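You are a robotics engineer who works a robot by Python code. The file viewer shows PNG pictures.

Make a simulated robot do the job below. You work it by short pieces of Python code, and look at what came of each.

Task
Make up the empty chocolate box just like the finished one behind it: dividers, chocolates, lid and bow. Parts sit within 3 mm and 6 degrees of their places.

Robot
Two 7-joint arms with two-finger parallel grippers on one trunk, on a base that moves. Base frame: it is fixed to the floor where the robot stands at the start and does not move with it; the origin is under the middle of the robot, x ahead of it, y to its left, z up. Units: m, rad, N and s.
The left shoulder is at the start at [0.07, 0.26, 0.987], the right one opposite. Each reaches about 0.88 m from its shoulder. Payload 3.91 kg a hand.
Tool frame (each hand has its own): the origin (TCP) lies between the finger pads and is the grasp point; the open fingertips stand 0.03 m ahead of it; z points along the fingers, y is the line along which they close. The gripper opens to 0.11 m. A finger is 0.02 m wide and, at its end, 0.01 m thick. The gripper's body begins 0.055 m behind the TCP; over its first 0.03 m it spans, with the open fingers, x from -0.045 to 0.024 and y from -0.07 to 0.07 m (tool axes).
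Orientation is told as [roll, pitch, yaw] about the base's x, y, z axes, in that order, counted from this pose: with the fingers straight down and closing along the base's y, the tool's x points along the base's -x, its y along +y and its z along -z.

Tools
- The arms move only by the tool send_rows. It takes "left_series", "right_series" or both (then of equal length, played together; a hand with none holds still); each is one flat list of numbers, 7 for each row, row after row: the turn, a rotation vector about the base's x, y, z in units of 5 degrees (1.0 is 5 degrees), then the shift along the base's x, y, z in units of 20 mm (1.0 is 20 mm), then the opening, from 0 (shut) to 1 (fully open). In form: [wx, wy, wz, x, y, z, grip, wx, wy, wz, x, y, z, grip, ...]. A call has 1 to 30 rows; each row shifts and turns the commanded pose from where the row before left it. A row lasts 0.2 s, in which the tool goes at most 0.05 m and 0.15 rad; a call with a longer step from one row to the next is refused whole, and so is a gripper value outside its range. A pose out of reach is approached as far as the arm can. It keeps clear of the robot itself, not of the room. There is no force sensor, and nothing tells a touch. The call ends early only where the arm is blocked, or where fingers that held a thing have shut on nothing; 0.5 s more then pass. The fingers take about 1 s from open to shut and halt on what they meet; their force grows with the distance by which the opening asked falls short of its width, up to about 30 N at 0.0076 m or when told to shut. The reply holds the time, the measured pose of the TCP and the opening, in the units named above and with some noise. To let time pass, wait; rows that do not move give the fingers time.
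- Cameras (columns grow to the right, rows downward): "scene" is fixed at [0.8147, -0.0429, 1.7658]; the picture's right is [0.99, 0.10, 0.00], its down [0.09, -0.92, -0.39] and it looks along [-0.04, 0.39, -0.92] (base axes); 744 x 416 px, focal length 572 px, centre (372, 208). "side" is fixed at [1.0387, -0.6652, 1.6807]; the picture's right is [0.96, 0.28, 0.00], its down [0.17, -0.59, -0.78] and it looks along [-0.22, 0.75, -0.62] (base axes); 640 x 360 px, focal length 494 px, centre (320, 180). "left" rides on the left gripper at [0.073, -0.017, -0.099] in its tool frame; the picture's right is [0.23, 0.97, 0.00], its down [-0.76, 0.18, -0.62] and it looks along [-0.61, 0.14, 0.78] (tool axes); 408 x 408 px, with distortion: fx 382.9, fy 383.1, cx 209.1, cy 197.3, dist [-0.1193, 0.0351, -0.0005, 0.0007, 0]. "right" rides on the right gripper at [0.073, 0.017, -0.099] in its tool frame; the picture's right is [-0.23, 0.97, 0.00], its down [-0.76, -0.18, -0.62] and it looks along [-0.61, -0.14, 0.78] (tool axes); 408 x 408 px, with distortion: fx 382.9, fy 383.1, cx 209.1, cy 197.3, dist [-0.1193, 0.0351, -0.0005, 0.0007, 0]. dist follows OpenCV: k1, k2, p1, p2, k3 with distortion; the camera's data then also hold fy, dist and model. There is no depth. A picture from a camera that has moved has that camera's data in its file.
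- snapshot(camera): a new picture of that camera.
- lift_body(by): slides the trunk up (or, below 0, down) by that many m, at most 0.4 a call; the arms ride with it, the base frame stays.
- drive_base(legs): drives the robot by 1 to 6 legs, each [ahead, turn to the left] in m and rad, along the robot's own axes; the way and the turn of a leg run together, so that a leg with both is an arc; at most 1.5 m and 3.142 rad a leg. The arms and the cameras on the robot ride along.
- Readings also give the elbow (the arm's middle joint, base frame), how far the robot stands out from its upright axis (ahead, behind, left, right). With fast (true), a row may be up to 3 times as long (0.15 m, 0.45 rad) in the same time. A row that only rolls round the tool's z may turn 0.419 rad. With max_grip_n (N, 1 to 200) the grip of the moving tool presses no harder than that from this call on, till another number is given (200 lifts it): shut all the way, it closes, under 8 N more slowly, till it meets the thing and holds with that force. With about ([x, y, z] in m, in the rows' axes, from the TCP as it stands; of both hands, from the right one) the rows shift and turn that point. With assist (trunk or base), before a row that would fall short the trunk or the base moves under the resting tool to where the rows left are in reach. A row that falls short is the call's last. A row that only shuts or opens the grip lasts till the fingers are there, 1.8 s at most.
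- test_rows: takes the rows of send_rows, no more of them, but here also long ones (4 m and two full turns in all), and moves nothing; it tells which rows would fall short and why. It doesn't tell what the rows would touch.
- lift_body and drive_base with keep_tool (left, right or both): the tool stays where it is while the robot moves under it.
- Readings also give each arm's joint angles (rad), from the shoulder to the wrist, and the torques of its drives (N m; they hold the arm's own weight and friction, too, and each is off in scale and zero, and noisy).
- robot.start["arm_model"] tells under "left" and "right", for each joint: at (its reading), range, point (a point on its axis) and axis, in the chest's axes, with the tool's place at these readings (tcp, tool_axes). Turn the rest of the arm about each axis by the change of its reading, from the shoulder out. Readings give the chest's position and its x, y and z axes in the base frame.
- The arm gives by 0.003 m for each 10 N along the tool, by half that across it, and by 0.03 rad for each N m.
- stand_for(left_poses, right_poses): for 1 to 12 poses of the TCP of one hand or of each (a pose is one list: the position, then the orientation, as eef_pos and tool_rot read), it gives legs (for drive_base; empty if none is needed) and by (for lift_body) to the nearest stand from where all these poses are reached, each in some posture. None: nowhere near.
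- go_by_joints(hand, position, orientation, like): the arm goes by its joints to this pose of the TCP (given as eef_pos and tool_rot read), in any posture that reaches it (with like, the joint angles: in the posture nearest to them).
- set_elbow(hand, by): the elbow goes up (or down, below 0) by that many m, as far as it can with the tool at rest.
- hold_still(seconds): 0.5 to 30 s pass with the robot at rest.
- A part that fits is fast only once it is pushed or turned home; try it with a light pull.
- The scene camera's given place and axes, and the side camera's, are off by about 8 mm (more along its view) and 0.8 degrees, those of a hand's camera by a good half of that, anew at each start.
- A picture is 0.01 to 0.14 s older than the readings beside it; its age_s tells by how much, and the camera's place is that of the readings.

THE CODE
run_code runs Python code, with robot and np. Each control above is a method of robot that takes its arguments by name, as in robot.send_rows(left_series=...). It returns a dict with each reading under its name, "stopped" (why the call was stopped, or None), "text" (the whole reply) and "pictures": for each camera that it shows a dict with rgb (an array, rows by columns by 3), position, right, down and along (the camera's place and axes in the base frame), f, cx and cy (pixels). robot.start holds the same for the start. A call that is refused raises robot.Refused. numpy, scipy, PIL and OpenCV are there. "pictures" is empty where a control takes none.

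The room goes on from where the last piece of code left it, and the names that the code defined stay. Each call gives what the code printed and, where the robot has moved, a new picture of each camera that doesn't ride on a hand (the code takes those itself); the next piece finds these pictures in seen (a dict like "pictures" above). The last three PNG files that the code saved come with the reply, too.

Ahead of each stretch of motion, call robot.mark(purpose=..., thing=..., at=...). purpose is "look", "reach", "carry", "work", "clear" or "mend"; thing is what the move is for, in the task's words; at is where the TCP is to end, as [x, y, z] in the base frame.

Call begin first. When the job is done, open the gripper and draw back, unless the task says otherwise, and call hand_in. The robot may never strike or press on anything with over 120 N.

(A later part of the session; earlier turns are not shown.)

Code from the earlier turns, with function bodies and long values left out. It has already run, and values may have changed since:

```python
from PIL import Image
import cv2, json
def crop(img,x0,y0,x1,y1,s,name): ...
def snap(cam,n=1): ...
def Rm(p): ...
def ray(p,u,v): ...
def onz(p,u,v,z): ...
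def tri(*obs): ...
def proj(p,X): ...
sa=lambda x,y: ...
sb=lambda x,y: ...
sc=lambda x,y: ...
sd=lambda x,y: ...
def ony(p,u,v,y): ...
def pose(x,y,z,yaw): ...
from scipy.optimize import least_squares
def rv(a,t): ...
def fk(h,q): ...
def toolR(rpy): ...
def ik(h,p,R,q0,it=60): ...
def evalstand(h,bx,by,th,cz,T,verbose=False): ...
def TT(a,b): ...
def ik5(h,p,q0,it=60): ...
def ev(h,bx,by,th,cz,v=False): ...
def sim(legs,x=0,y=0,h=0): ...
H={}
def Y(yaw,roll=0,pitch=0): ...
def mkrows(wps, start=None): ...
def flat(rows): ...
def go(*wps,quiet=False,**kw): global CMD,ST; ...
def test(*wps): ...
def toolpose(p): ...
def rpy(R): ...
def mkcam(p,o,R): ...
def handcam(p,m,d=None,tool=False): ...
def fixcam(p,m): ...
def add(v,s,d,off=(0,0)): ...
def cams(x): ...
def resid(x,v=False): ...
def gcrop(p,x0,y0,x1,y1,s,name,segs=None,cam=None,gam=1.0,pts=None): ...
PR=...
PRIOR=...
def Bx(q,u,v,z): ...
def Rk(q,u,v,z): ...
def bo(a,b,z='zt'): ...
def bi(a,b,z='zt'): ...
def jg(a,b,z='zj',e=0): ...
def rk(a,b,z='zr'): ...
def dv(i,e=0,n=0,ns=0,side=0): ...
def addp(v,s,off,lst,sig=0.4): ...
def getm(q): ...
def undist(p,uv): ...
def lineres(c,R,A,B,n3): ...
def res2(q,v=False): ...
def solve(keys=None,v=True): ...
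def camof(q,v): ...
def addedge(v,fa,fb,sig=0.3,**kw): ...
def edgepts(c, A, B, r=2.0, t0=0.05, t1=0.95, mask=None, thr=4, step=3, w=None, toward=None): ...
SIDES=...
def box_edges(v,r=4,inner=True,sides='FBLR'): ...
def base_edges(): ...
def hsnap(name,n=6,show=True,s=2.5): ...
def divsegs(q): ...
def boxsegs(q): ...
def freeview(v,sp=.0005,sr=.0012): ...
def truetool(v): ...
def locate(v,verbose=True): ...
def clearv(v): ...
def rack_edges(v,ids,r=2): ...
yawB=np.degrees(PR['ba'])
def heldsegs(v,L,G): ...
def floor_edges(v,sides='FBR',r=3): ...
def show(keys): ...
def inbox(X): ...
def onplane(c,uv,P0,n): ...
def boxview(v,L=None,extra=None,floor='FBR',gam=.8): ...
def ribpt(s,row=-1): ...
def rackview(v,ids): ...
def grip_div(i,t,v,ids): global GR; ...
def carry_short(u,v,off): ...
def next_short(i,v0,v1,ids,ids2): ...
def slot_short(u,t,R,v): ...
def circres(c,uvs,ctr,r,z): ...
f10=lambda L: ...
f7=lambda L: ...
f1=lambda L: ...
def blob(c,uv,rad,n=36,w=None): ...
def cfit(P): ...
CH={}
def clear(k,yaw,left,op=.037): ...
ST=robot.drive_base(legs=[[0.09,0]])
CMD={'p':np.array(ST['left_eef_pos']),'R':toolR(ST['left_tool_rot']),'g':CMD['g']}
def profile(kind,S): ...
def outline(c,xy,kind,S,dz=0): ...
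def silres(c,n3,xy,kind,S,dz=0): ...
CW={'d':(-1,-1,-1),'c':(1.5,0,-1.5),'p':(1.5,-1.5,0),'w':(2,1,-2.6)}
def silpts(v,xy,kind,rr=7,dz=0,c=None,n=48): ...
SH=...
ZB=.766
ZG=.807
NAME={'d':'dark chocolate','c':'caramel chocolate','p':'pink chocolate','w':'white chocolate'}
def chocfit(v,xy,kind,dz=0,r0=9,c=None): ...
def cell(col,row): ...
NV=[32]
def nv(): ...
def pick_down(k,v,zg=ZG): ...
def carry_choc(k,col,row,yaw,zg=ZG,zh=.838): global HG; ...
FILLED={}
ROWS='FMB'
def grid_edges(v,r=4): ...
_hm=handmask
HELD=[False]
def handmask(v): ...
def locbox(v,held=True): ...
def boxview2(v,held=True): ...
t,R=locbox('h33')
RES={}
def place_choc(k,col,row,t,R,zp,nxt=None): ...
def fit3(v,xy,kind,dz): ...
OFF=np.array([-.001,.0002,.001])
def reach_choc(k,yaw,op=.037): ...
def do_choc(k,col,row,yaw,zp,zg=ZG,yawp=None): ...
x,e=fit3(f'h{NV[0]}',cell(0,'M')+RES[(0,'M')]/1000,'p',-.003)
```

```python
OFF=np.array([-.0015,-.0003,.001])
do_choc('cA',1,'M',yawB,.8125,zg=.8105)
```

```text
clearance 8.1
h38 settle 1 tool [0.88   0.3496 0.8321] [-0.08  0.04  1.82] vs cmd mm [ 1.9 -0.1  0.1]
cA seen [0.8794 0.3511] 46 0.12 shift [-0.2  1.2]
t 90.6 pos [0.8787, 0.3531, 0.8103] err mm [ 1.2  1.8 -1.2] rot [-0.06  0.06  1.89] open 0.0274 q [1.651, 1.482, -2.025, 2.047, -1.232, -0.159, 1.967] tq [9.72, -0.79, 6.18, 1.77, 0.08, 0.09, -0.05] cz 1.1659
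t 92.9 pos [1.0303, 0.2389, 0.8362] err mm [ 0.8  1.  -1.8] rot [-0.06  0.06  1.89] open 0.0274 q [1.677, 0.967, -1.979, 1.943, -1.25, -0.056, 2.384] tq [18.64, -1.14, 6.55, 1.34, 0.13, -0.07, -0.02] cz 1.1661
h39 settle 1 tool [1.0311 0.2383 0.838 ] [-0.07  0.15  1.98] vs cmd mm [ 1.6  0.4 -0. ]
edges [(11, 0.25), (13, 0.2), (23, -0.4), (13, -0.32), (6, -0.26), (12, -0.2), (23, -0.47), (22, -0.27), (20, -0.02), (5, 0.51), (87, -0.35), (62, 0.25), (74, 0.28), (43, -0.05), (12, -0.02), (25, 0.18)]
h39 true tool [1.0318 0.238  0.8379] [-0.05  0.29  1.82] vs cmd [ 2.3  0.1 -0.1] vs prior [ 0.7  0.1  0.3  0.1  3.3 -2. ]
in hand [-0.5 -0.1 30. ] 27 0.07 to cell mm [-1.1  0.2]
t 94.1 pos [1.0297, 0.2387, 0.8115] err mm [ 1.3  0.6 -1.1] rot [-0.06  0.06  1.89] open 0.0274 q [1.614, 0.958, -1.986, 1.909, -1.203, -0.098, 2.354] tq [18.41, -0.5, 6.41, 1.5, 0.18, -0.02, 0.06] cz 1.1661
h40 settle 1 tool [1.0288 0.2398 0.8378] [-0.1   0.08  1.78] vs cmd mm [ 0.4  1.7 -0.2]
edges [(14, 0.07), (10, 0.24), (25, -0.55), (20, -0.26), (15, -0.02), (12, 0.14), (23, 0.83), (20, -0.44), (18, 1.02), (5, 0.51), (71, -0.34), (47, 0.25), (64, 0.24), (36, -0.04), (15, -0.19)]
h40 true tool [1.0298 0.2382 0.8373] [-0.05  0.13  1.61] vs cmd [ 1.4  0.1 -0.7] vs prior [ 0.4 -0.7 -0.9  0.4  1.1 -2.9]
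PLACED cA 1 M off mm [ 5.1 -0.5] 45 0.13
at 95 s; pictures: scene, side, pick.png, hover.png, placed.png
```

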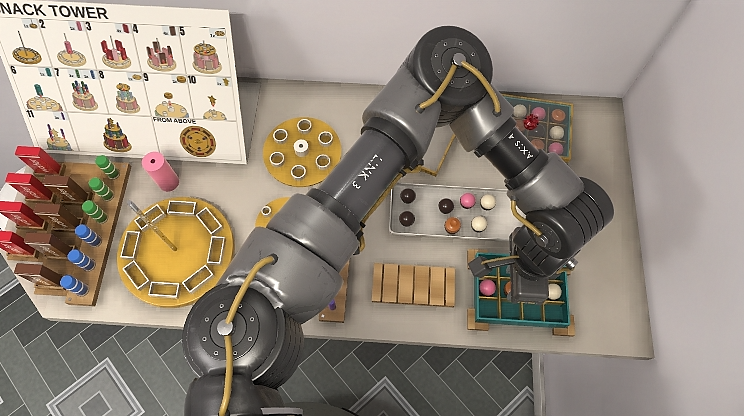

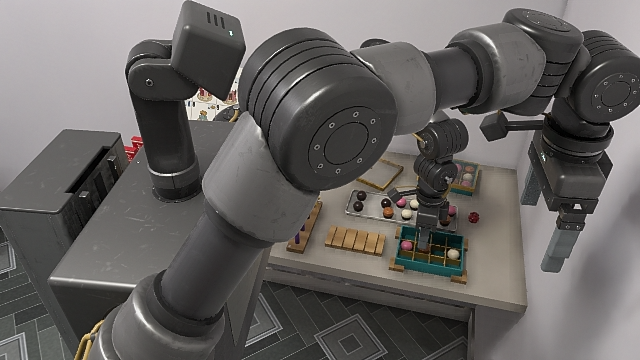

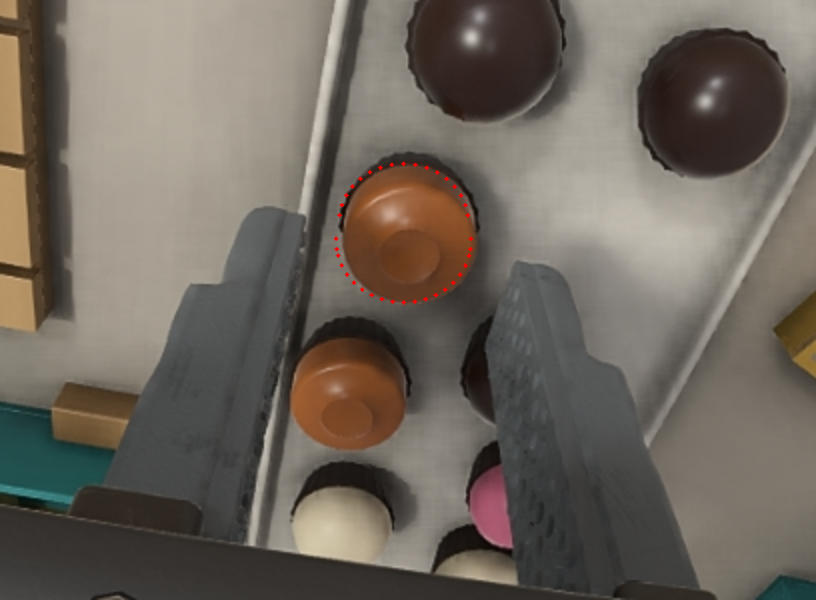

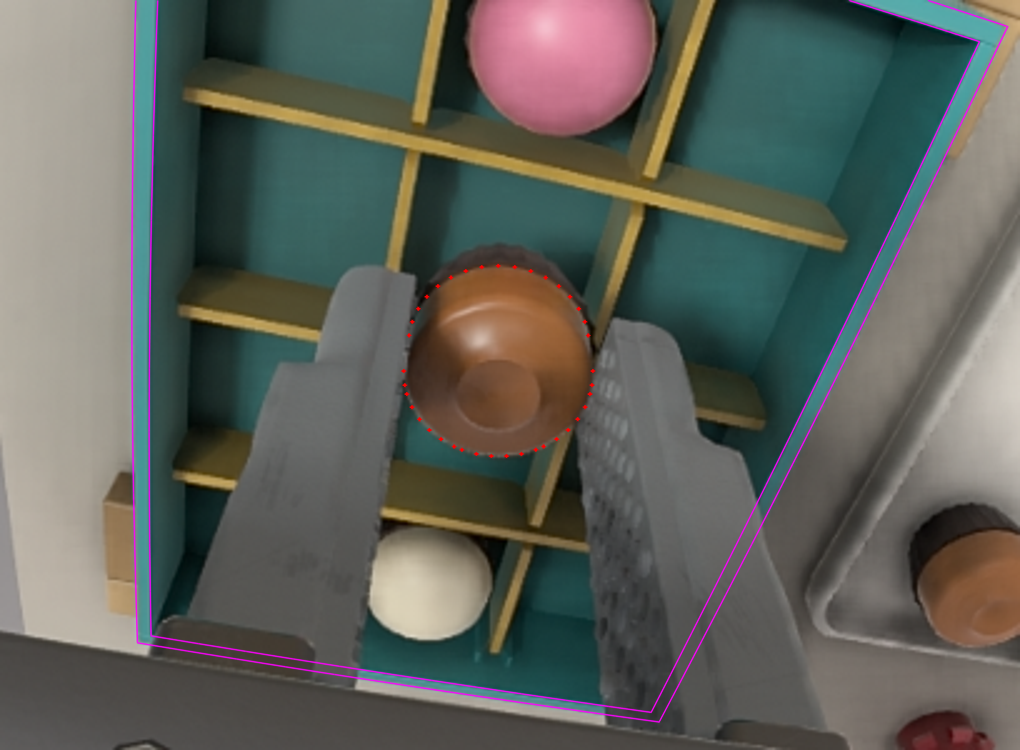

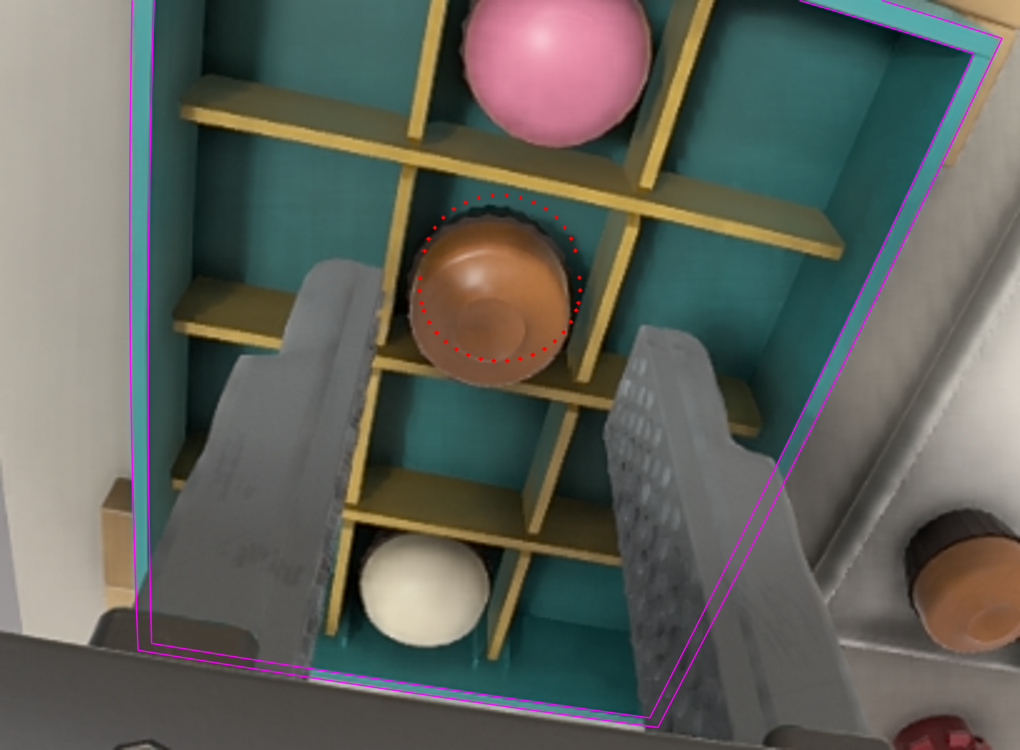

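```python
v='h40';t,R=truetool(v);h=cell(1,'M')+RES[(1,'M')]/1000
x,e=fit3(v,h,'c',-.003);print((x-np.r_[cell(1,'M'),0])*1000,e)
p0=CMD['p'];a=p0[:2]+h-t[:2]-[.0005,0];z=p0[2]+.8113-t[2]+.0005
robot.mark(purpose='mend',thing='caramel chocolate',at=[*h,.8113])
go(([*a,.825],None,.034,.013),([*a,z],None,None,.007));v=nv();t,R=boxview2(v)
i1=gcrop(H[v],100,40,320,240,3,None,gam=.8)
go((None,None,0),max_grip_n=6);v=nv();t,R=boxview2(v)
h,n,e=chocfit(v,h,'c',-.003,r0=5);print((h-cell(1,'M'))*1000,n,e)
Image.fromarray(np.hstack([i1,gcrop(H[v],100,40,320,240,3,None,gam=.8)])).save('a.png')
```

```text
[ 4.568  -0.6773 -1.6179] 0.06486608313755263
t 96.7 pos [1.0362, 0.2377, 0.8111] err mm [ 2.   0.  -1.4] rot [-0.06  0.06  1.78] open 0.0334 q [1.616, 0.944, -1.995, 1.887, -1.194, -0.089, 2.347] tq [17.62, 0.27, 5.9, 1.36, 0.15, -0.03, 0.05] cz 1.1685
h41 settle 1 tool [1.035  0.2372 0.8119] [-0.15  0.12  1.88] vs cmd mm [ 0.8 -0.5 -0.6]
edges [(14, 0.31), (6, 0.41), (28, -0.98), (6, -0.71), (10, -0.43), (12, -0.3), (27, 1.15), (23, -0.28), (81, -0.36), (58, 0.43), (53, 0.36), (40, -0.07), (12, -0.11)]
h41 true tool [1.0364 0.2377 0.8118] [0.1  0.1  1.68] vs cmd [ 2.2 -0.  -0.7] vs prior [ 0.4  0.8 -0.2  3.6  0.3 -2.6]
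t 97.8 pos [1.0362, 0.2376, 0.811] err mm [ 2.  -0.1 -1.5] rot [-0.06  0.06  1.89] open 0.027 q [1.616, 0.944, -1.995, 1.888, -1.194, -0.091, 2.349] tq [18.05, -1.09, 5.98, 1.74, 0.2, 0.13, 0.06] cz 1.1685
h42 settle 1 tool [1.0351 0.237  0.8118] [-0.1   0.11  1.89] vs cmd mm [ 0.9 -0.7 -0.7]
edges [(14, 0.11), (6, 0.12), (28, 1.35), (6, 1.22), (3, 1.17), (12, 0.85), (27, 0.98), (23, -1.12), (100, -0.41), (72, 0.24), (58, 0.01), (44, -0.46)]
h42 true tool [1.0361 0.2386 0.812 ] [-0.11  0.06  1.76] vs cmd [ 1.8  0.9 -0.5] vs prior [ 0.   1.9  0.1 -0.6 -0.4 -2.3]
[4.8792 0.6274] 23 0.15
at 98 s; pictures: scene, side, a.png
```

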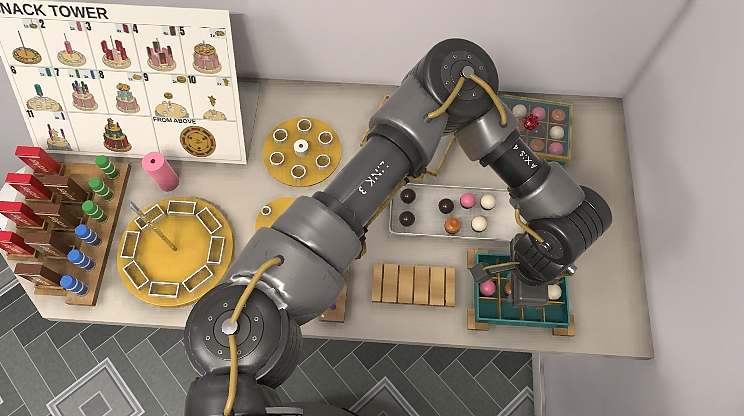

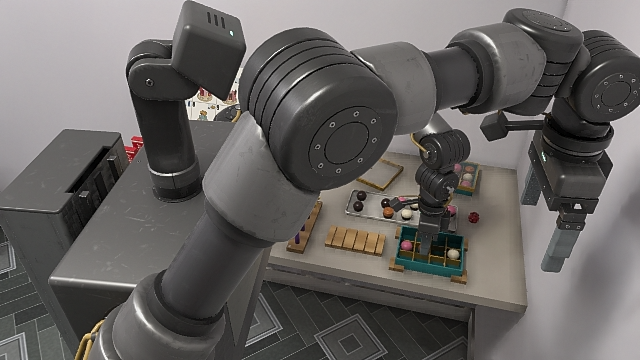

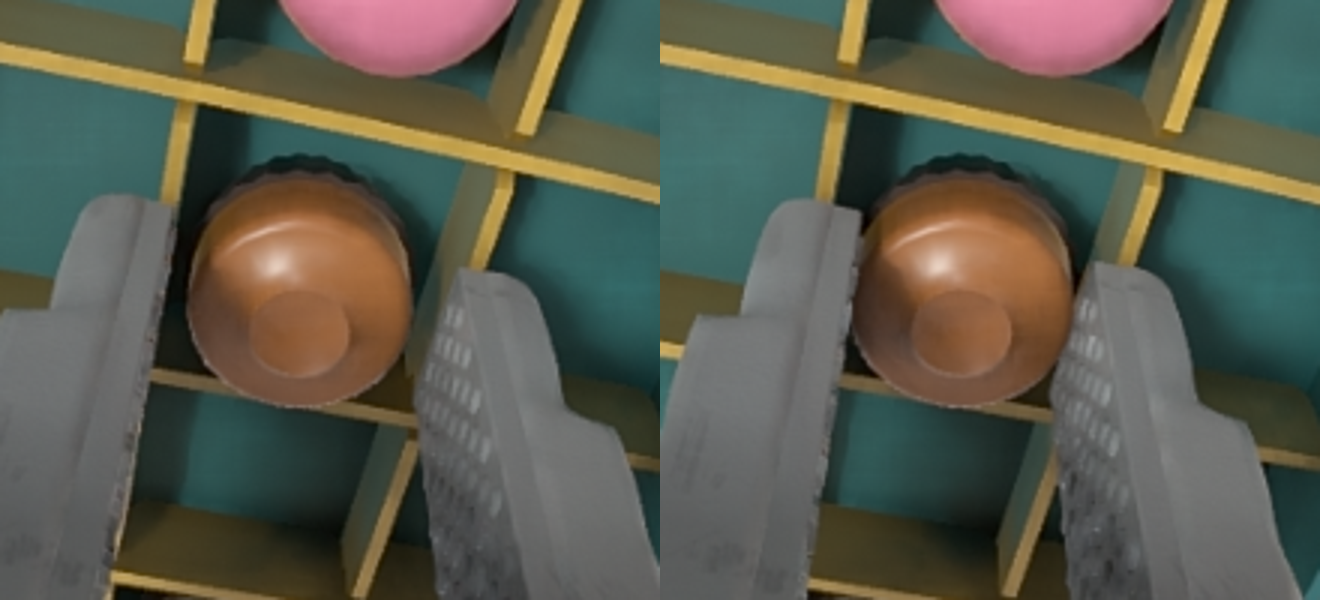

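```python
p0=CMD['p']
go((p0+[0,0,.0013],None,None),(p0+[-.0048,-.0002,.0013],None,None,.002))
v=nv();t,R=boxview2(v);h,n,e=chocfit(v,cell(1,'M'),'c',-.002,r0=5);print((h-cell(1,'M'))*1000,n,e)
gcrop(H[v],100,40,320,240,3,'a.png',gam=.8)
def release(k,col,row):
    a=CMD['p'][:2];z=CMD['p'][2];xy=cell(col,row)
    robot.mark(purpose='clear',thing=NAME[k[0]],at=[*a,.836])
    go((None,None,.0325),([*a,z+.008],None,.034,.01),([*a,.838],None,.037,.02),quiet=True)
    FILLED[(col,row)]=k;v=nv();t,R=boxview2(v,False)
    h,n,e=chocfit(v,xy,k[0],-.002,r0=9);RES[(col,row)]=(h-xy)*1000;print('PLACED',k,col,row,'off mm',((h-xy)*1000).round(1),n,e)
    gcrop(H[v],0,0,408,300,2.5,'placed.png',boxsegs(PR),camof(PR,v),gam=.8,pts=np.vstack([outline(camof(PR,v),cell(*c),j[0],SH,-.002)[::2] for c,j in FILLED.items()]))
if np.linalg.norm(h-cell(1,'M'))<.0015: release('cA',1,'M')
```

```text
t 98.9 pos [1.03, 0.2386, 0.8125] err mm [ 0.6  1.1 -1.3] rot [-0.06  0.06  1.78] open 0.027 q [1.618, 0.955, -1.993, 1.908, -1.197, -0.096, 2.356] tq [18.92, -0.09, 6.24, 1.44, 0.02, 0.03, 0.08] cz 1.1685
h43 settle 1 tool [1.0303 0.2366 0.8116] [-0.13  0.11  1.79] vs cmd mm [ 0.9 -0.8 -2.2]
edges [(21, 0.36), (29, -0.53), (6, -0.21), (9, -0.09), (26, 1.39), (22, -0.26), (103, -0.37), (69, 0.38), (58, 0.3), (43, -0.14), (35, -0.13)]
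h43 true tool [1.0315 0.2381 0.8132] [-0.01  0.1   1.67] vs cmd [ 2.1  0.6 -0.6] vs prior [ 1.   1.1  0.6  1.4  0.4 -2.1]
[0.5594 0.2655] 27 0.23
h44 settle 1 tool [1.0299 0.2383 0.838 ] [-0.19  0.15  1.87] vs cmd mm [ 0.4  0.9 -0. ]
edges [(13, 0.17), (11, 0.34), (24, -0.67), (20, -0.33), (15, -0.04), (12, 0.12), (23, 0.95), (20, -0.49), (19, 1.03), (5, 0.21), (74, -0.36), (47, 0.28), (64, 0.24), (37, -0.02), (17, -0.18)]
h44 true tool [1.0305 0.2384 0.8378] [-0.19  0.19  1.6 ] vs cmd [ 1.   1.  -0.2] vs prior [ 1.2  0.4 -0.5  0.8  0.6 -4.4]
PLACED cA 1 M off mm [-0.2  0.1] 48 0.05
at 100 s; pictures: scene, side, a.png, placed.png
```

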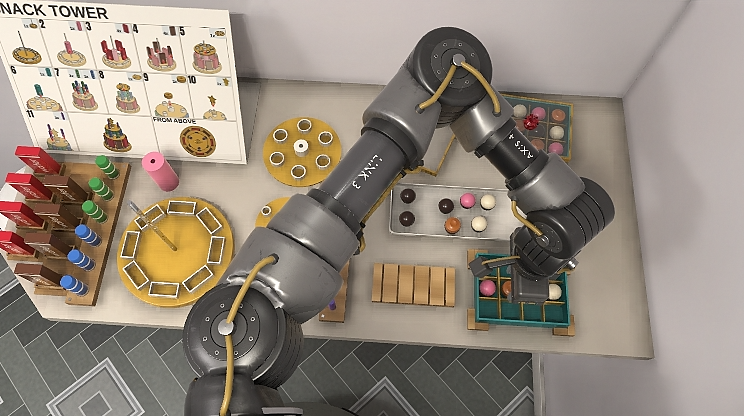

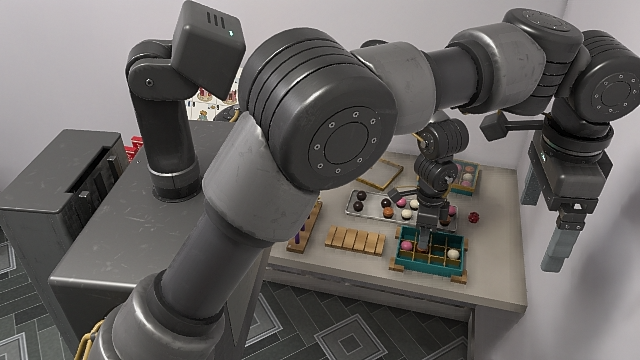

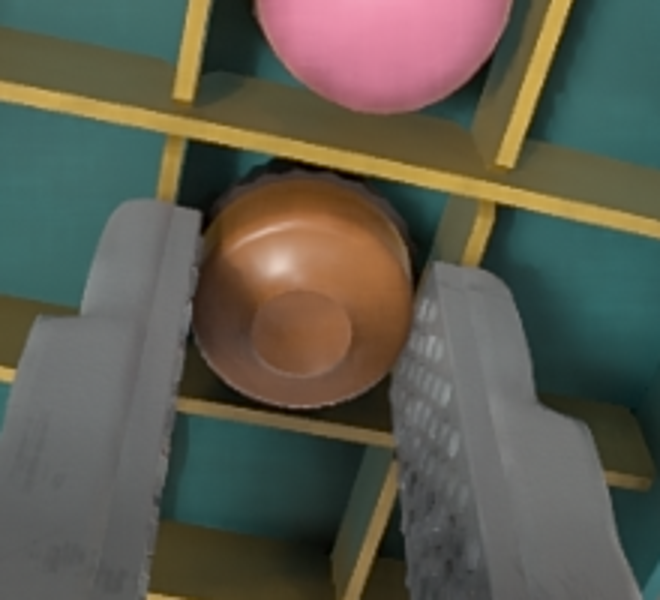

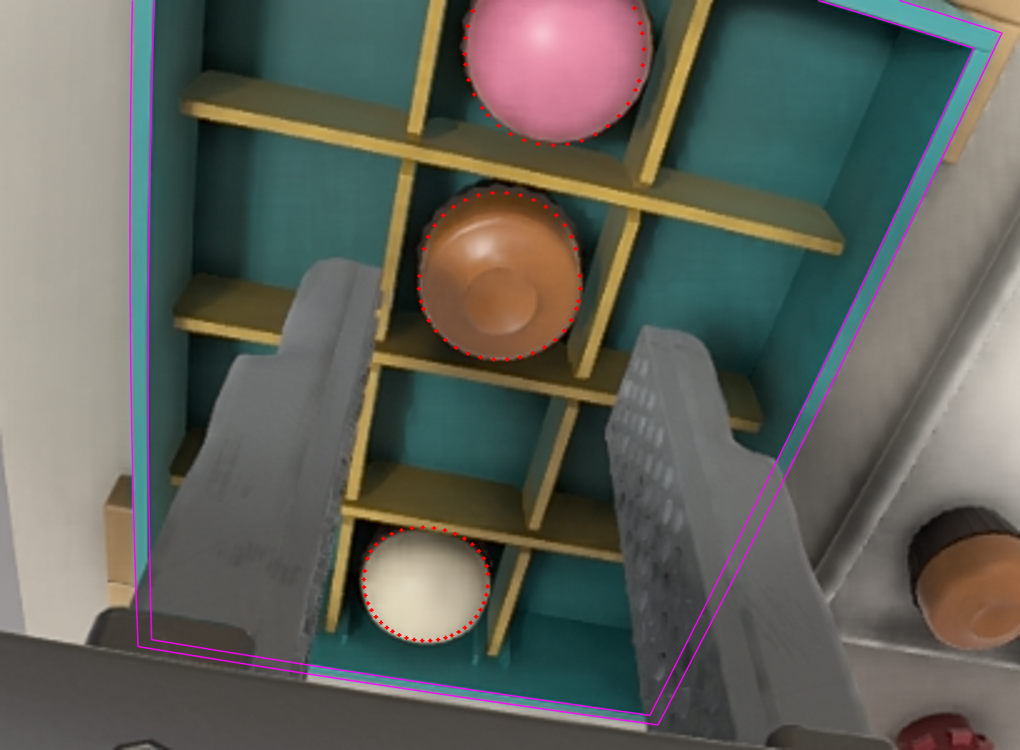

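```python
def profile(kind,S):
    if kind=='c': a=np.linspace(0,np.pi/2,5);return np.r_[S['zc'],S['z2']-.0015+.0015*np.sin(a)],np.r_[S['R'],S['R']-.0015+.0015*np.cos(a)]
    a=np.linspace(0,np.pi/2,14)
    if kind=='d': return np.r_[.766,.7765,S['z1']+S['hd']*np.sin(a)],np.r_[.0124,.0143,S['R']*np.cos(a)]
    return np.r_[S['zc'],S['z1']+S['hd']*np.sin(a)],np.r_[S['R'],S['R']*np.cos(a)]
CW['d']=(1,-2.2,0)
def chocfit(v,xy,kind,dz=0,r0=9,c=None):
    c=c or camof(PR,v)
    for rr in(r0,3):
        u=silpts(v,xy,kind,rr,dz,c)
        if len(u)<8: return None,0,0
        n3=undist(c,u)
        s=least_squares(lambda x:silres(c,n3,x,kind,SH,dz)/.0002,xy,x_scale=1e-3,loss='cauchy' if rr==3 else 'soft_l1',diff_step=1e-6);xy=s.x
    return xy,len(u),round(float(np.median(np.abs(s.fun))*.2),2)
def place_choc(k,col,row,t,R,zp):
    xy=cell(col,row);d=xy-(t+R@HG)[:2];p0=CMD['p'];assert np.abs(d).max()<.004
    z=p0[2]+zp-t[2];a=p0[:2]+d
    go(([*a,p0[2]-.008],None,None,.01),([*a,z],None,None,.007))
    release(k,col,row)
for k in('dA','dB','cB'): h,n,e=chocfit('h38',CH[k],k[0]);print(k,h,h-CH[k],n,e);CH[k]=h
left=[j for j in CH if j not in FILLED.values()];print(clear('dB',yawB,left))
v=reach_choc('dB',yawB);pick_down('dB',v,.8147)
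v=nv();hsnap(v,show=False);freeview(v);gcrop(H[v],0,0,408,300,2.5,'a.png',gam=.7,pts=outline(camof(PR,v),CH['dB'],'d',SH)[::2]);
```

```text
dA [0.8377 0.4007] [0.     0.0012] 48 0.33
dB [0.8395 0.3544] [0.0002 0.0018] 31 0.16
cB [0.9242 0.3481] [-0.0005  0.0008] 34 0.1
0.0027695626473586334
h45 settle 1 tool [0.8383 0.3542 0.83  ] [-0.17  0.15  1.85] vs cmd mm [ 0.3  0.1 -2. ]
dB seen [0.8369 0.3539] 44 0.24 shift [-2.6 -0.5]
t 104.9 pos [0.8381, 0.3548, 0.8178] err mm [1.9 1.3 2.1] rot [-0.17 -0.11  1.83] open 0.0188 q [1.677, 1.607, -2.026, 2.128, -1.269, -0.183, 1.922] tq [5.7, -1.35, 4.73, 2.12, 0.2, 0.01, 0.03] cz 1.1673
Traceback (most recent call last):
  File "code54", line 23, in <module>
    v=reach_choc('dB',yawB);pick_down('dB',v,.8147)
                            ~~~~~~~~~^^^^^^^^^^^^^^
  File "code47", line 23, in pick_down
    assert .02<ST['left_opening']<.031
           ^^^^^^^^^^^^^^^^^^^^^^^^^^^
AssertionError
at 105 s; pictures: scene, side, pick.png
```

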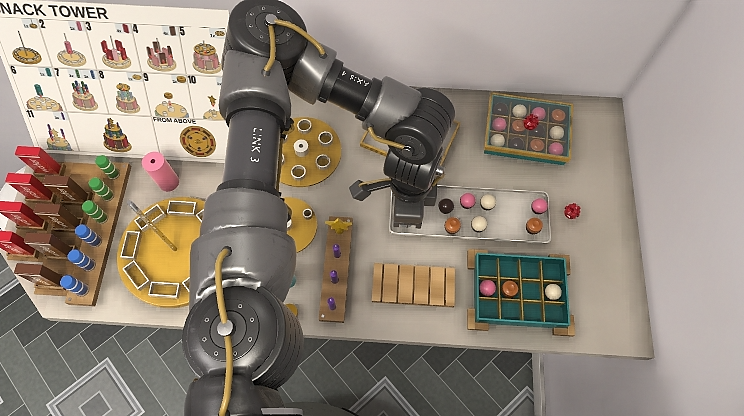

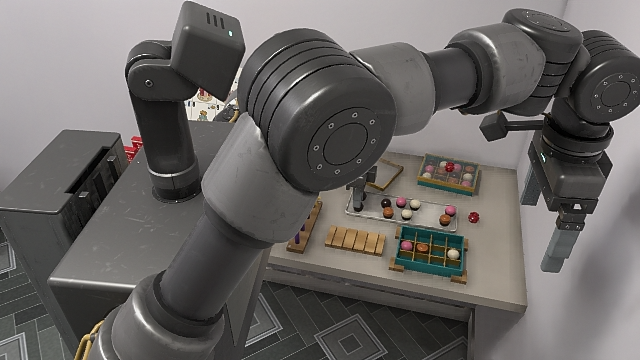

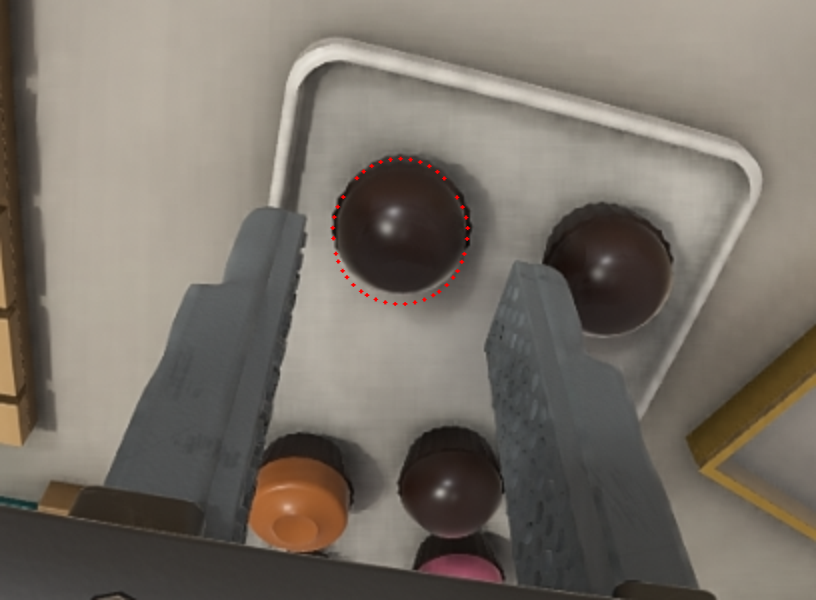

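```python
v=nv();hsnap(v,show=False);freeview(v);vd=v
SH.update(dR=.013,dz1=.778,dhd=.012)
def profile(kind,S):
    if kind=='c': a=np.linspace(0,np.pi/2,5);return np.r_[S['zc'],S['z2']-.0015+.0015*np.sin(a)],np.r_[S['R'],S['R']-.0015+.0015*np.cos(a)]
    a=np.linspace(0,np.pi/2,14)
    if kind=='d':
        z=S['dz1']+S['dhd']*np.sin(a);r=S['dR']*np.cos(a);k=z>.7766
        return np.r_[.766,.7765,z[k]],np.r_[.0126,.0143,r[k]]
    return np.r_[S['zc'],S['z1']+S['hd']*np.sin(a)],np.r_[S['R'],S['R']*np.cos(a)]
ks=['dA','dB','dC']
for it in range(2):
    SO=[(v,k,silpts(v,CH[k],k[0],7 if it==0 else 3)) for v in('h38','h45') for k in ks];SO=[(v,k,u,undist(H[v],u)) for v,k,u in SO if len(u)>12]
    CC={v:camof(PR,v) for v in('h38','h45')}
    def f(x):
        S={**SH,'dR':x[0],'dz1':x[1],'dhd':x[2]}
        return np.r_[np.concatenate([silres(CC[v],n3,x[3+2*ks.index(k):5+2*ks.index(k)],k[0],S)/.0003 for v,k,u,n3 in SO]),(x[0]-x[2])/.001]
    s=least_squares(f,np.r_[SH['dR'],SH['dz1'],SH['dhd'],np.ravel([CH[k] for k in ks])],x_scale=1e-3,loss='cauchy',diff_step=1e-6)
    SH.update(dR=s.x[0],dz1=s.x[1],dhd=s.x[2]);CH.update(zip(ks,s.x[3:].reshape(3,2)));print(s.x,np.median(np.abs(s.fun))*.3)
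ims=[gcrop(H[v],100,0,408,290,2,None,gam=.55,pts=np.vstack([outline(camof(PR,v),CH[k],k[0],SH)[::3] for k in ks])) for v in('h38','h45',vd)]
Image.fromarray(np.hstack(ims)).save('a.png')
print(chocfit(vd,CH['dB'],'d',r0=5),truetool(vd)[0])
```

```text
h46 settle 1 tool [0.8369 0.354  0.818 ] [-0.11 -0.17  1.95] vs cmd mm [0.7 0.5 2.3]
[0.0152 0.7728 0.0159 0.8383 0.4021 0.8386 0.3545 0.9093 0.3872] 0.19629409945269574
[0.0152 0.7728 0.0159 0.8383 0.4021 0.8386 0.3545 0.9093 0.3872] 0.2110745921903804
(array([0.8402, 0.3545]), 18, 0.14) [0.8375 0.3544 0.8179]
at 105 s; pictures: a.png
```

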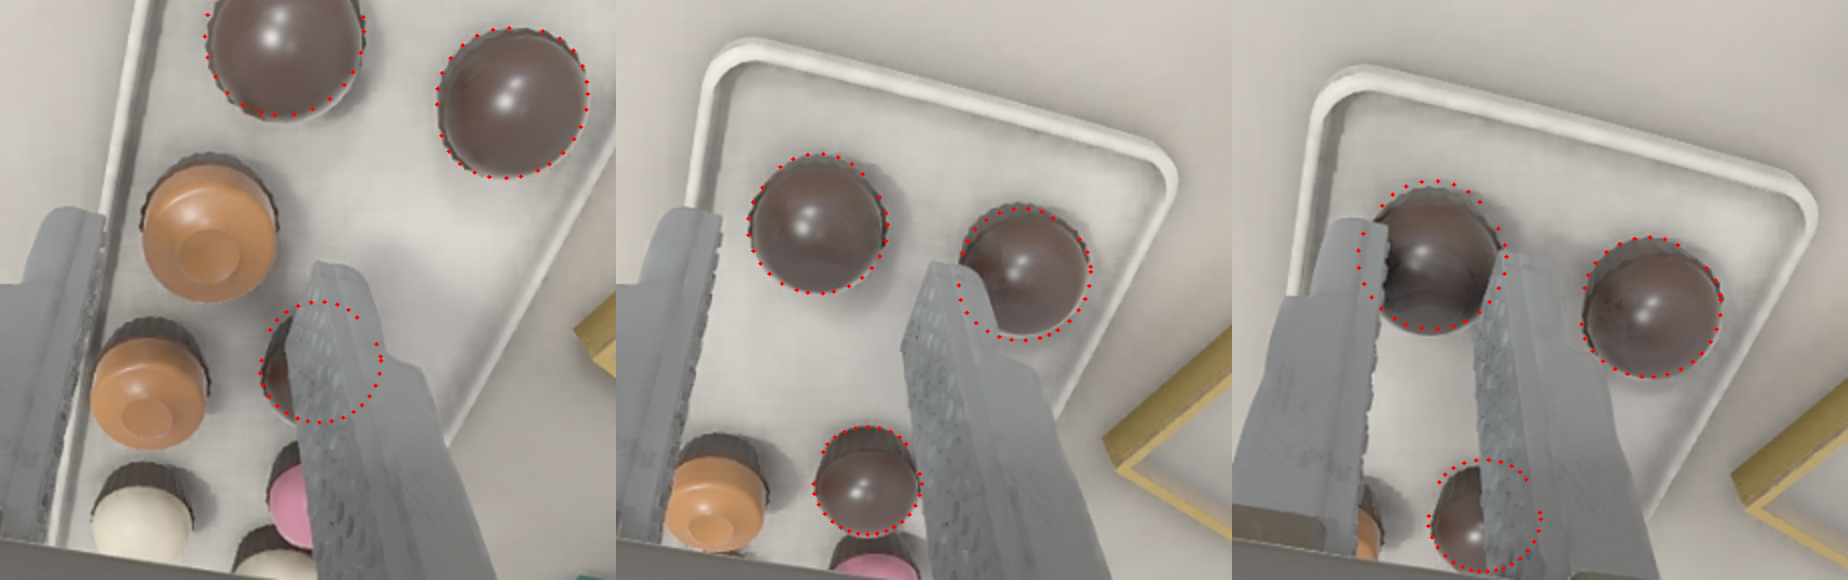

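```python
SH.update(dR=.0135,dz1=.7768,dhd=.013)
for v in('h38','h45',vd):
    print(v,[(k,chocfit(v,CH[k],'d',r0=5)) for k in ks])
h,n,e=chocfit(vd,CH['dB'],'d',r0=5);t,R=truetool(vd);d=(h-t[:2])*.7;p0=CMD['p']
robot.mark(purpose='mend',thing='dark chocolate',at=[*h,.806])
go((None,None,.035),([*(p0[:2]+d),.807],None,None,.005),(None,None,0),max_grip_n=10)
assert .025<ST['left_opening']<.03
t,R=carry_choc('dB',2,'M',yawB,.806)
```

```text
h38 [('dA', (array([0.8383, 0.4022]), 48, 0.22)), ('dB', (array([0.8404, 0.355 ]), 29, 0.09)), ('dC', (None, 0, 0))]
h45 [('dA', (array([0.8369, 0.4012]), 29, 0.19)), ('dB', (array([0.8386, 0.3544]), 48, 0.26)), ('dC', (array([0.909 , 0.3869]), 32, 0.18))]
h46 [('dA', (array([0.8381, 0.4025]), 34, 0.18)), ('dB', (array([0.84  , 0.3545]), 18, 0.13)), ('dC', (array([0.9116, 0.3881]), 12, 0.14))]
t 107.2 pos [0.8381, 0.3535, 0.8074] err mm [ 0.1 -0.1  0.4] rot [-0.17 -0.11  1.83] open 0.0279 q [1.649, 1.592, -2.046, 2.11, -1.225, -0.199, 1.911] tq [6.49, -0.7, 5.9, 2.38, 0.12, 0.05, 0.08] cz 1.1671
t 109.9 pos [1.0656, 0.2392, 0.8361] err mm [-1.9  0.  -1.9] rot [-0.23  0.    1.83] open 0.0279 q [1.669, 0.89, -1.979, 1.798, -1.232, -0.012, 2.32] tq [19.46, -0.75, 6.93, 1.07, 0.19, -0.06, 0.12] cz 1.1694
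h47 settle 1 tool [1.0677 0.2396 0.8367] [-0.19  0.02  1.71] vs cmd mm [ 0.2  0.5 -1.3]
edges [(13, 0.22), (11, 0.26), (24, -0.55), (11, -0.41), (6, -0.49), (14, 2.0), (22, 0.42), (20, -1.15), (4, -0.08), (85, -0.19), (70, 0.34), (82, 0.17), (64, -0.13), (37, -0.27), (25, 0.03)]
h47 true tool [1.0681 0.2401 0.8378] [-0.14 -0.05  1.65] vs cmd [ 0.6  0.9 -0.2] vs prior [ 1.   1.3  0.8  1.2 -1.1 -2.1]
in hand [-0.6 -0.2 30. ] 23 0.2 to cell mm [ 0.3 -0.6]
at 110 s; pictures: scene, side, hover.png
```

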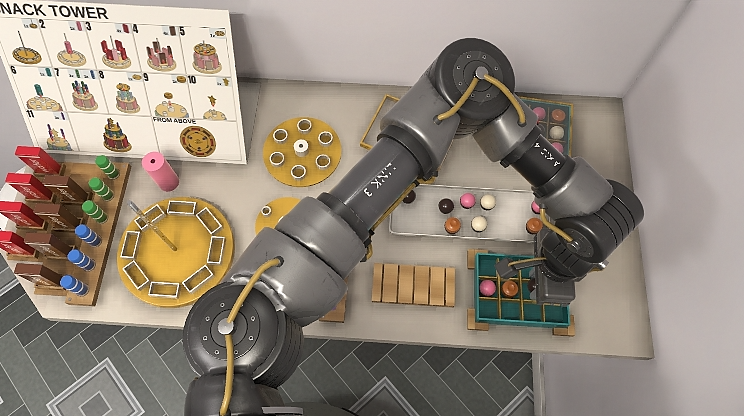

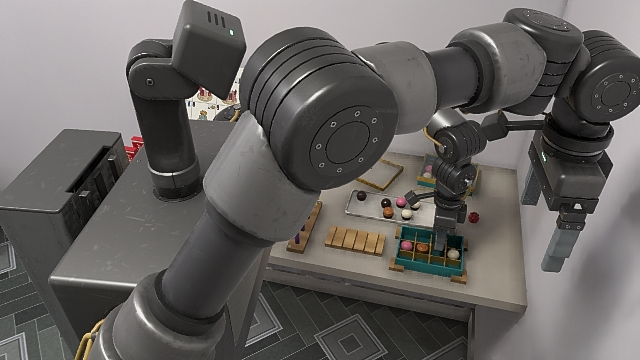

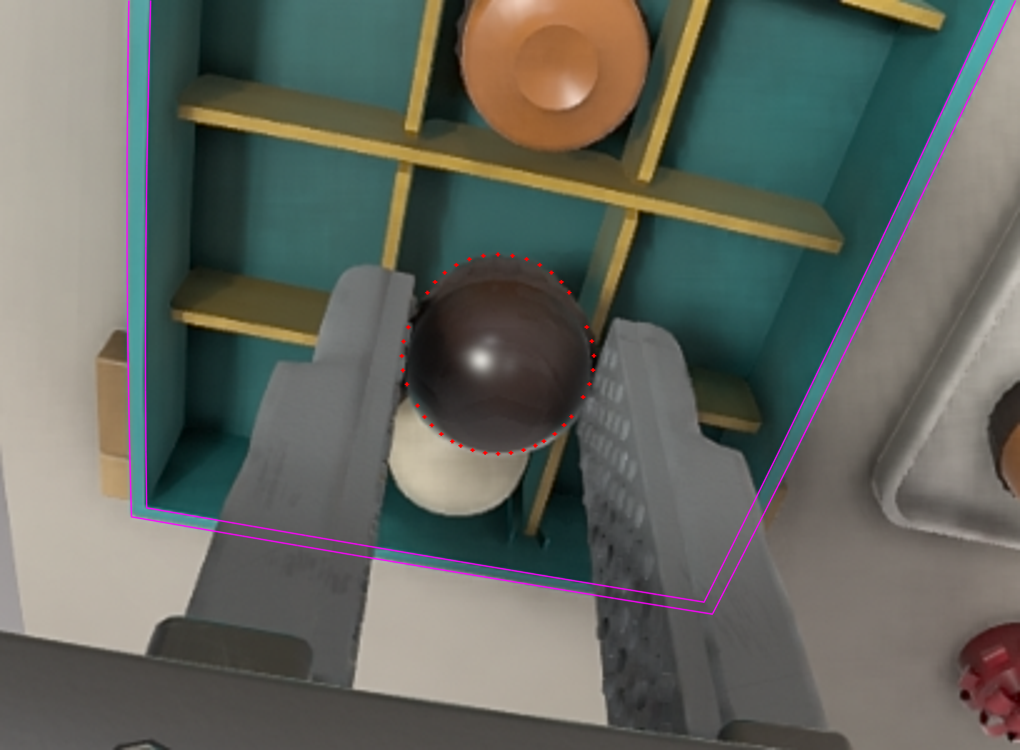

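```python
place_choc('dB',2,'M',t,R,.8128)
```

```text
t 111.1 pos [1.0666, 0.2393, 0.8115] err mm [-1.2  0.7 -1.5] rot [-0.17  0.    1.83] open 0.0279 q [1.611, 0.88, -1.983, 1.765, -1.189, -0.045, 2.299] tq [19.62, 0.08, 6.28, 1.54, 0.2, -0.04, 0.11] cz 1.1693
h48 settle 1 tool [1.0688 0.2383 0.8372] [-0.18 -0.02  1.82] vs cmd mm [ 1.  -0.3 -0.8]
edges [(12, 0.18), (12, 0.26), (23, -0.53), (20, -0.35), (15, -0.22), (6, -0.81), (20, -0.15), (69, -0.36), (52, 0.23), (75, 0.3), (60, -0.02), (51, -0.0), (34, 0.3)]
h48 true tool [1.0694 0.2387 0.8381] [-0.19  0.02  1.66] vs cmd [1.6 0.1 0.1] vs prior [ 0.3  0.1  0.1  0.2  1.5 -2.9]
PLACED dB 2 M off mm [1.2 1.4] 36 0.5
at 112 s; pictures: scene, side, placed.png
```

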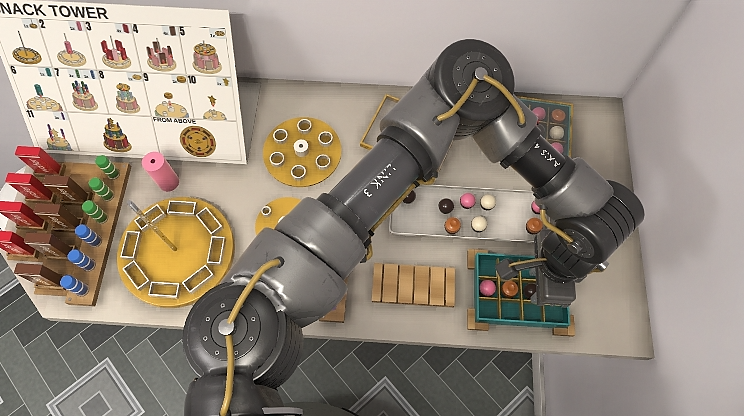

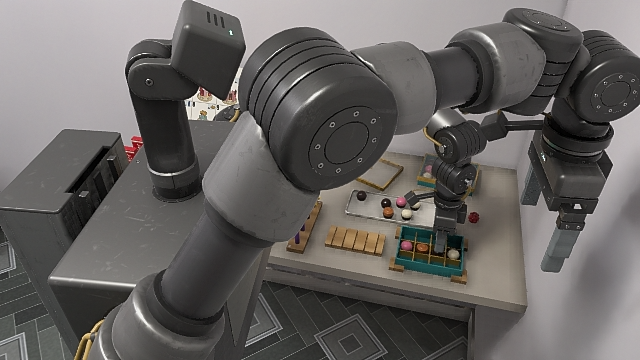

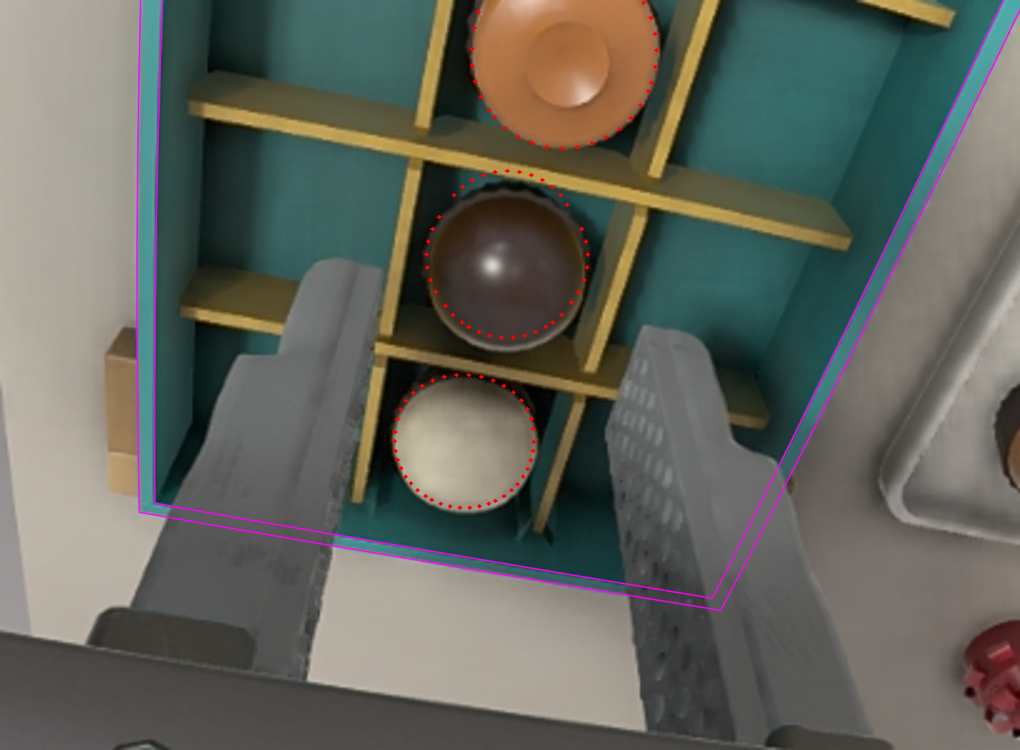

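```python
gcrop(H['h48'],150,50,260,160,8,'a.png',gam=.55,pts=outline(camof(PR,'h48'),cell(2,'M'),'d',SH,-.002)[::2])
left=[j for j in CH if j not in FILLED.values()]
for k in left: print(k,round(clear(k,yawB-90,left)*1000,1),round(clear(k,yawB,left)*1000,1))
OFF=np.array([-.001,.0003,.001])
v=reach_choc('wB',yawB-90);pick_down('wB',v,ZG);t,R=carry_choc('wB',1,'B',yawB-90,ZG)
```

```text
dA 27.4 45.9
dC -1.5 -3.5
cB 6.3 -3.5
cC 17.1 -2.5
pA -5.6 5.9
pC 17.1 -2.5
wA -5.6 3.1
wB 6.3 3.1
h49 settle 1 tool [0.9729 0.3569 0.8307] [ -0.11   0.03 -88.  ] vs cmd mm [ 0.2  0.6 -1.3]
wB seen [0.9727 0.3579] 46 0.08 shift [-1.  2.]
t 117.6 pos [0.9732, 0.3579, 0.8066] err mm [ 0.5  1.  -1.4] rot [ -0.23   0.06 -88.01] open 0.027 q [1.723, 1.215, -2.154, 1.791, -1.133, -0.04, 0.412] tq [14.36, -2.38, 6.15, 0.96, 0.06, -0.04, 0.03] cz 1.1691
t 119.3 pos [1.0274, 0.2773, 0.8366] err mm [-1.3  0.8 -1.4] rot [ -0.23   0.17 -88.01] open 0.0269 q [1.758, 1.012, -2.094, 1.873, -1.197, -0.01, 0.693] tq [17.83, -2.02, 6.53, 0.57, 0.13, -0.02, 0.02] cz 1.1649
h50 settle 1 tool [1.029  0.2782 0.8377] [ -0.2    0.05 -87.94] vs cmd mm [ 0.2  1.7 -0.3]
edges [(15, 0.07), (8, -0.83), (7, -0.61), (18, 0.12), (61, 0.0), (57, 0.25), (40, -0.13), (48, -0.06), (32, 0.16)]
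h50 true tool [1.0292 0.2774 0.8371] [ -0.27   0.12 -87.99] vs cmd [ 0.5  0.9 -0.9] vs prior [ 0.6  0.3 -0.5  0.1  0.9 -0.2]
in hand [-0.2 -0.  30. ] 21 0.06 to cell mm [ 0.6 -1.1]
at 119 s; pictures: scene, side, a.png, pick.png, hover.png
```

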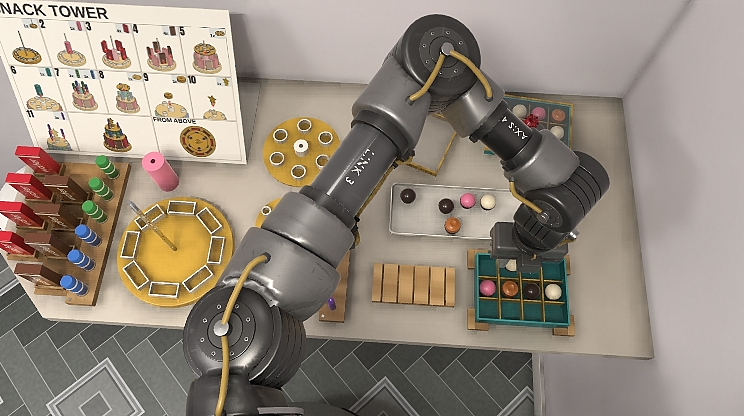

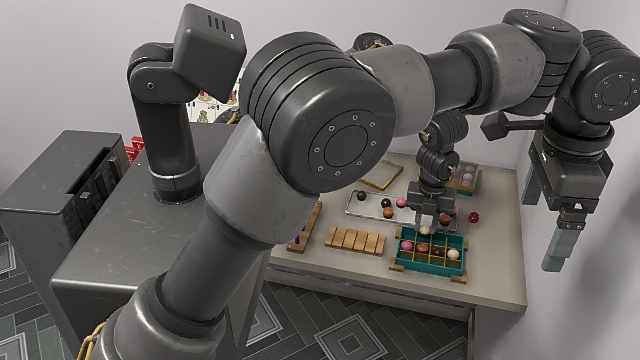

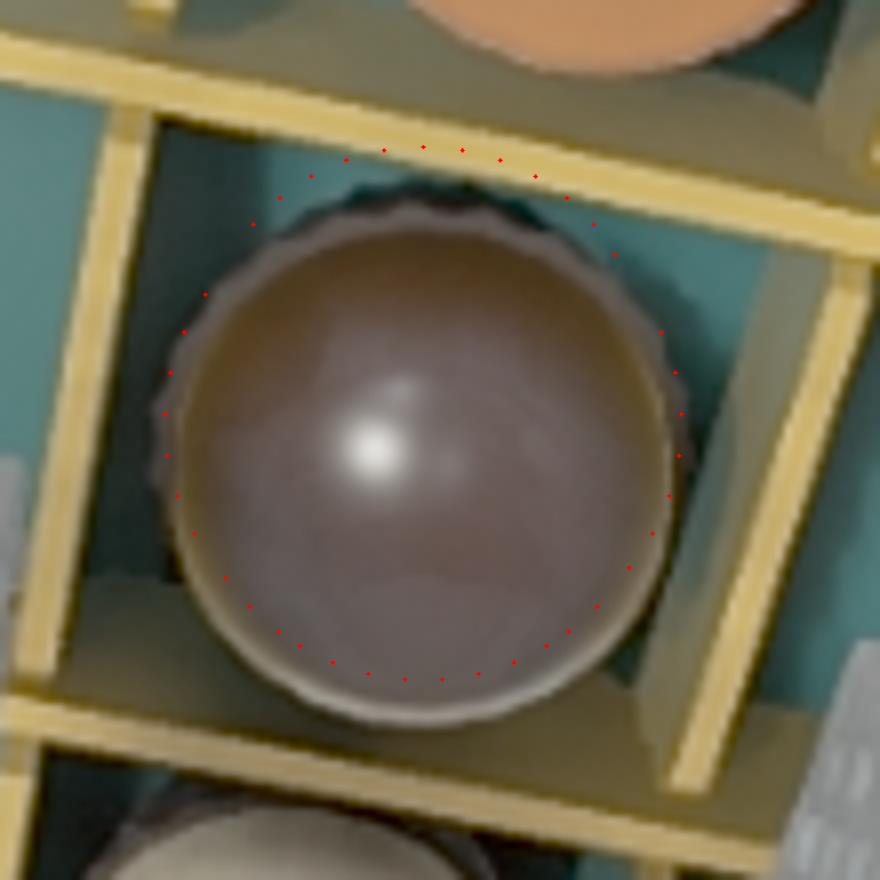

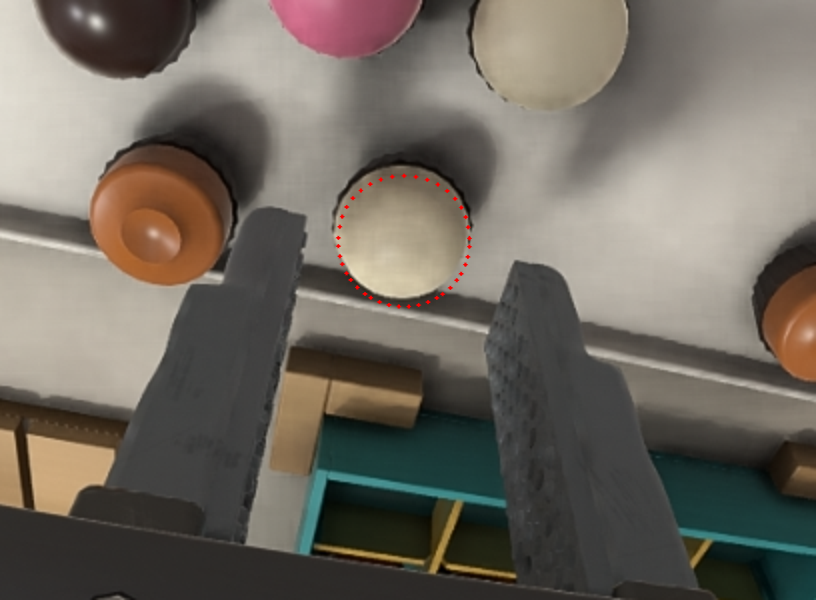

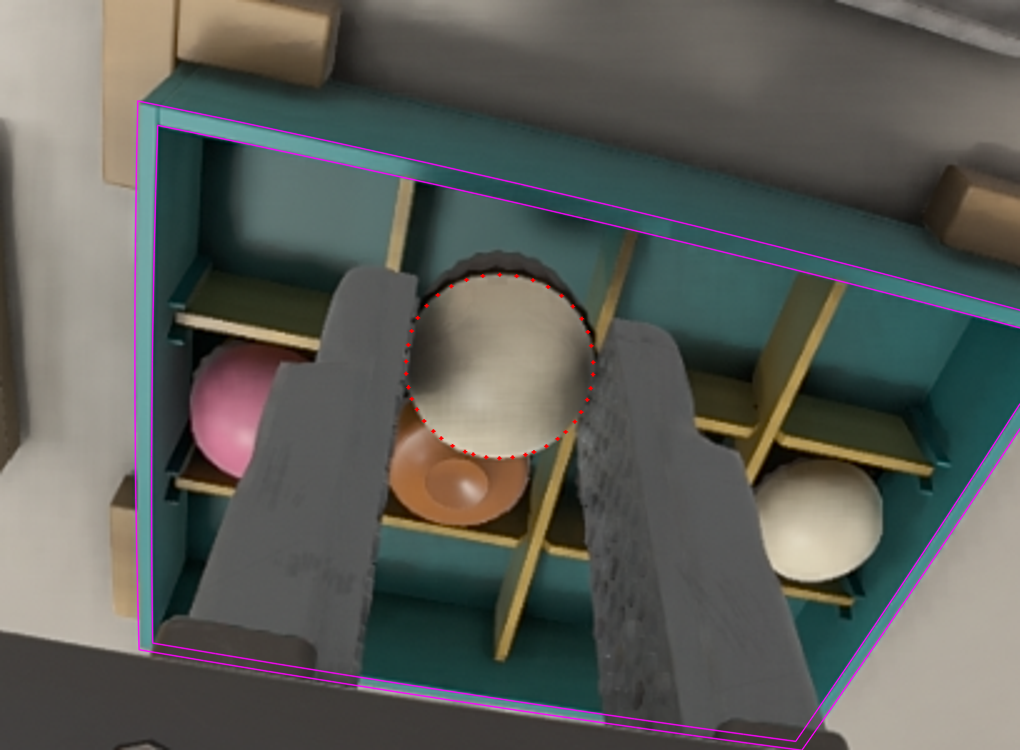

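```python
place_choc('wB',1,'B',t,R,.8128)
assert np.linalg.norm(RES[(1,'B')])<2.2
v=reach_choc('pC',yawB-90);pick_down('pC',v,ZG+.001);t,R=carry_choc('pC',2,'B',yawB-90,ZG+.001)
```

```text
t 120.5 pos [1.0301, 0.2776, 0.8131] err mm [ 0.7  2.3 -0.6] rot [ -0.23   0.06 -88.01] open 0.0269 q [1.696, 0.997, -2.098, 1.84, -1.15, -0.04, 0.677] tq [18.51, -1.34, 5.94, 0.88, 0.08, -0.1, 0.05] cz 1.1649
h51 settle 1 tool [1.0302 0.2748 0.8387] [ -0.14  -0.03 -87.98] vs cmd mm [ 0.9 -0.6  0.7]
edges [(18, 0.2), (9, 0.22), (11, -0.66), (19, -0.1), (18, 0.15), (39, -0.19), (93, 0.06), (42, 0.29), (30, -0.27), (40, -0.06), (28, 0.16)]
h51 true tool [1.0308 0.275  0.8383] [ -0.21  -0.03 -88.02] vs cmd [ 1.4 -0.3  0.3] vs prior [ 0.8  0.7 -0.3 -0.9  0.4 -0.5]
PLACED wB 1 B off mm [ 0.5 -2.5] 41 0.27
Traceback (most recent call last):
  File "code59", line 3, in <module>
    assert np.linalg.norm(RES[(1,'B')])<2.2
           ^^^^^^^^^^^^^^^^^^^^^^^^^^^^^^^^
AssertionError
at 122 s; pictures: scene, side, placed.png
```

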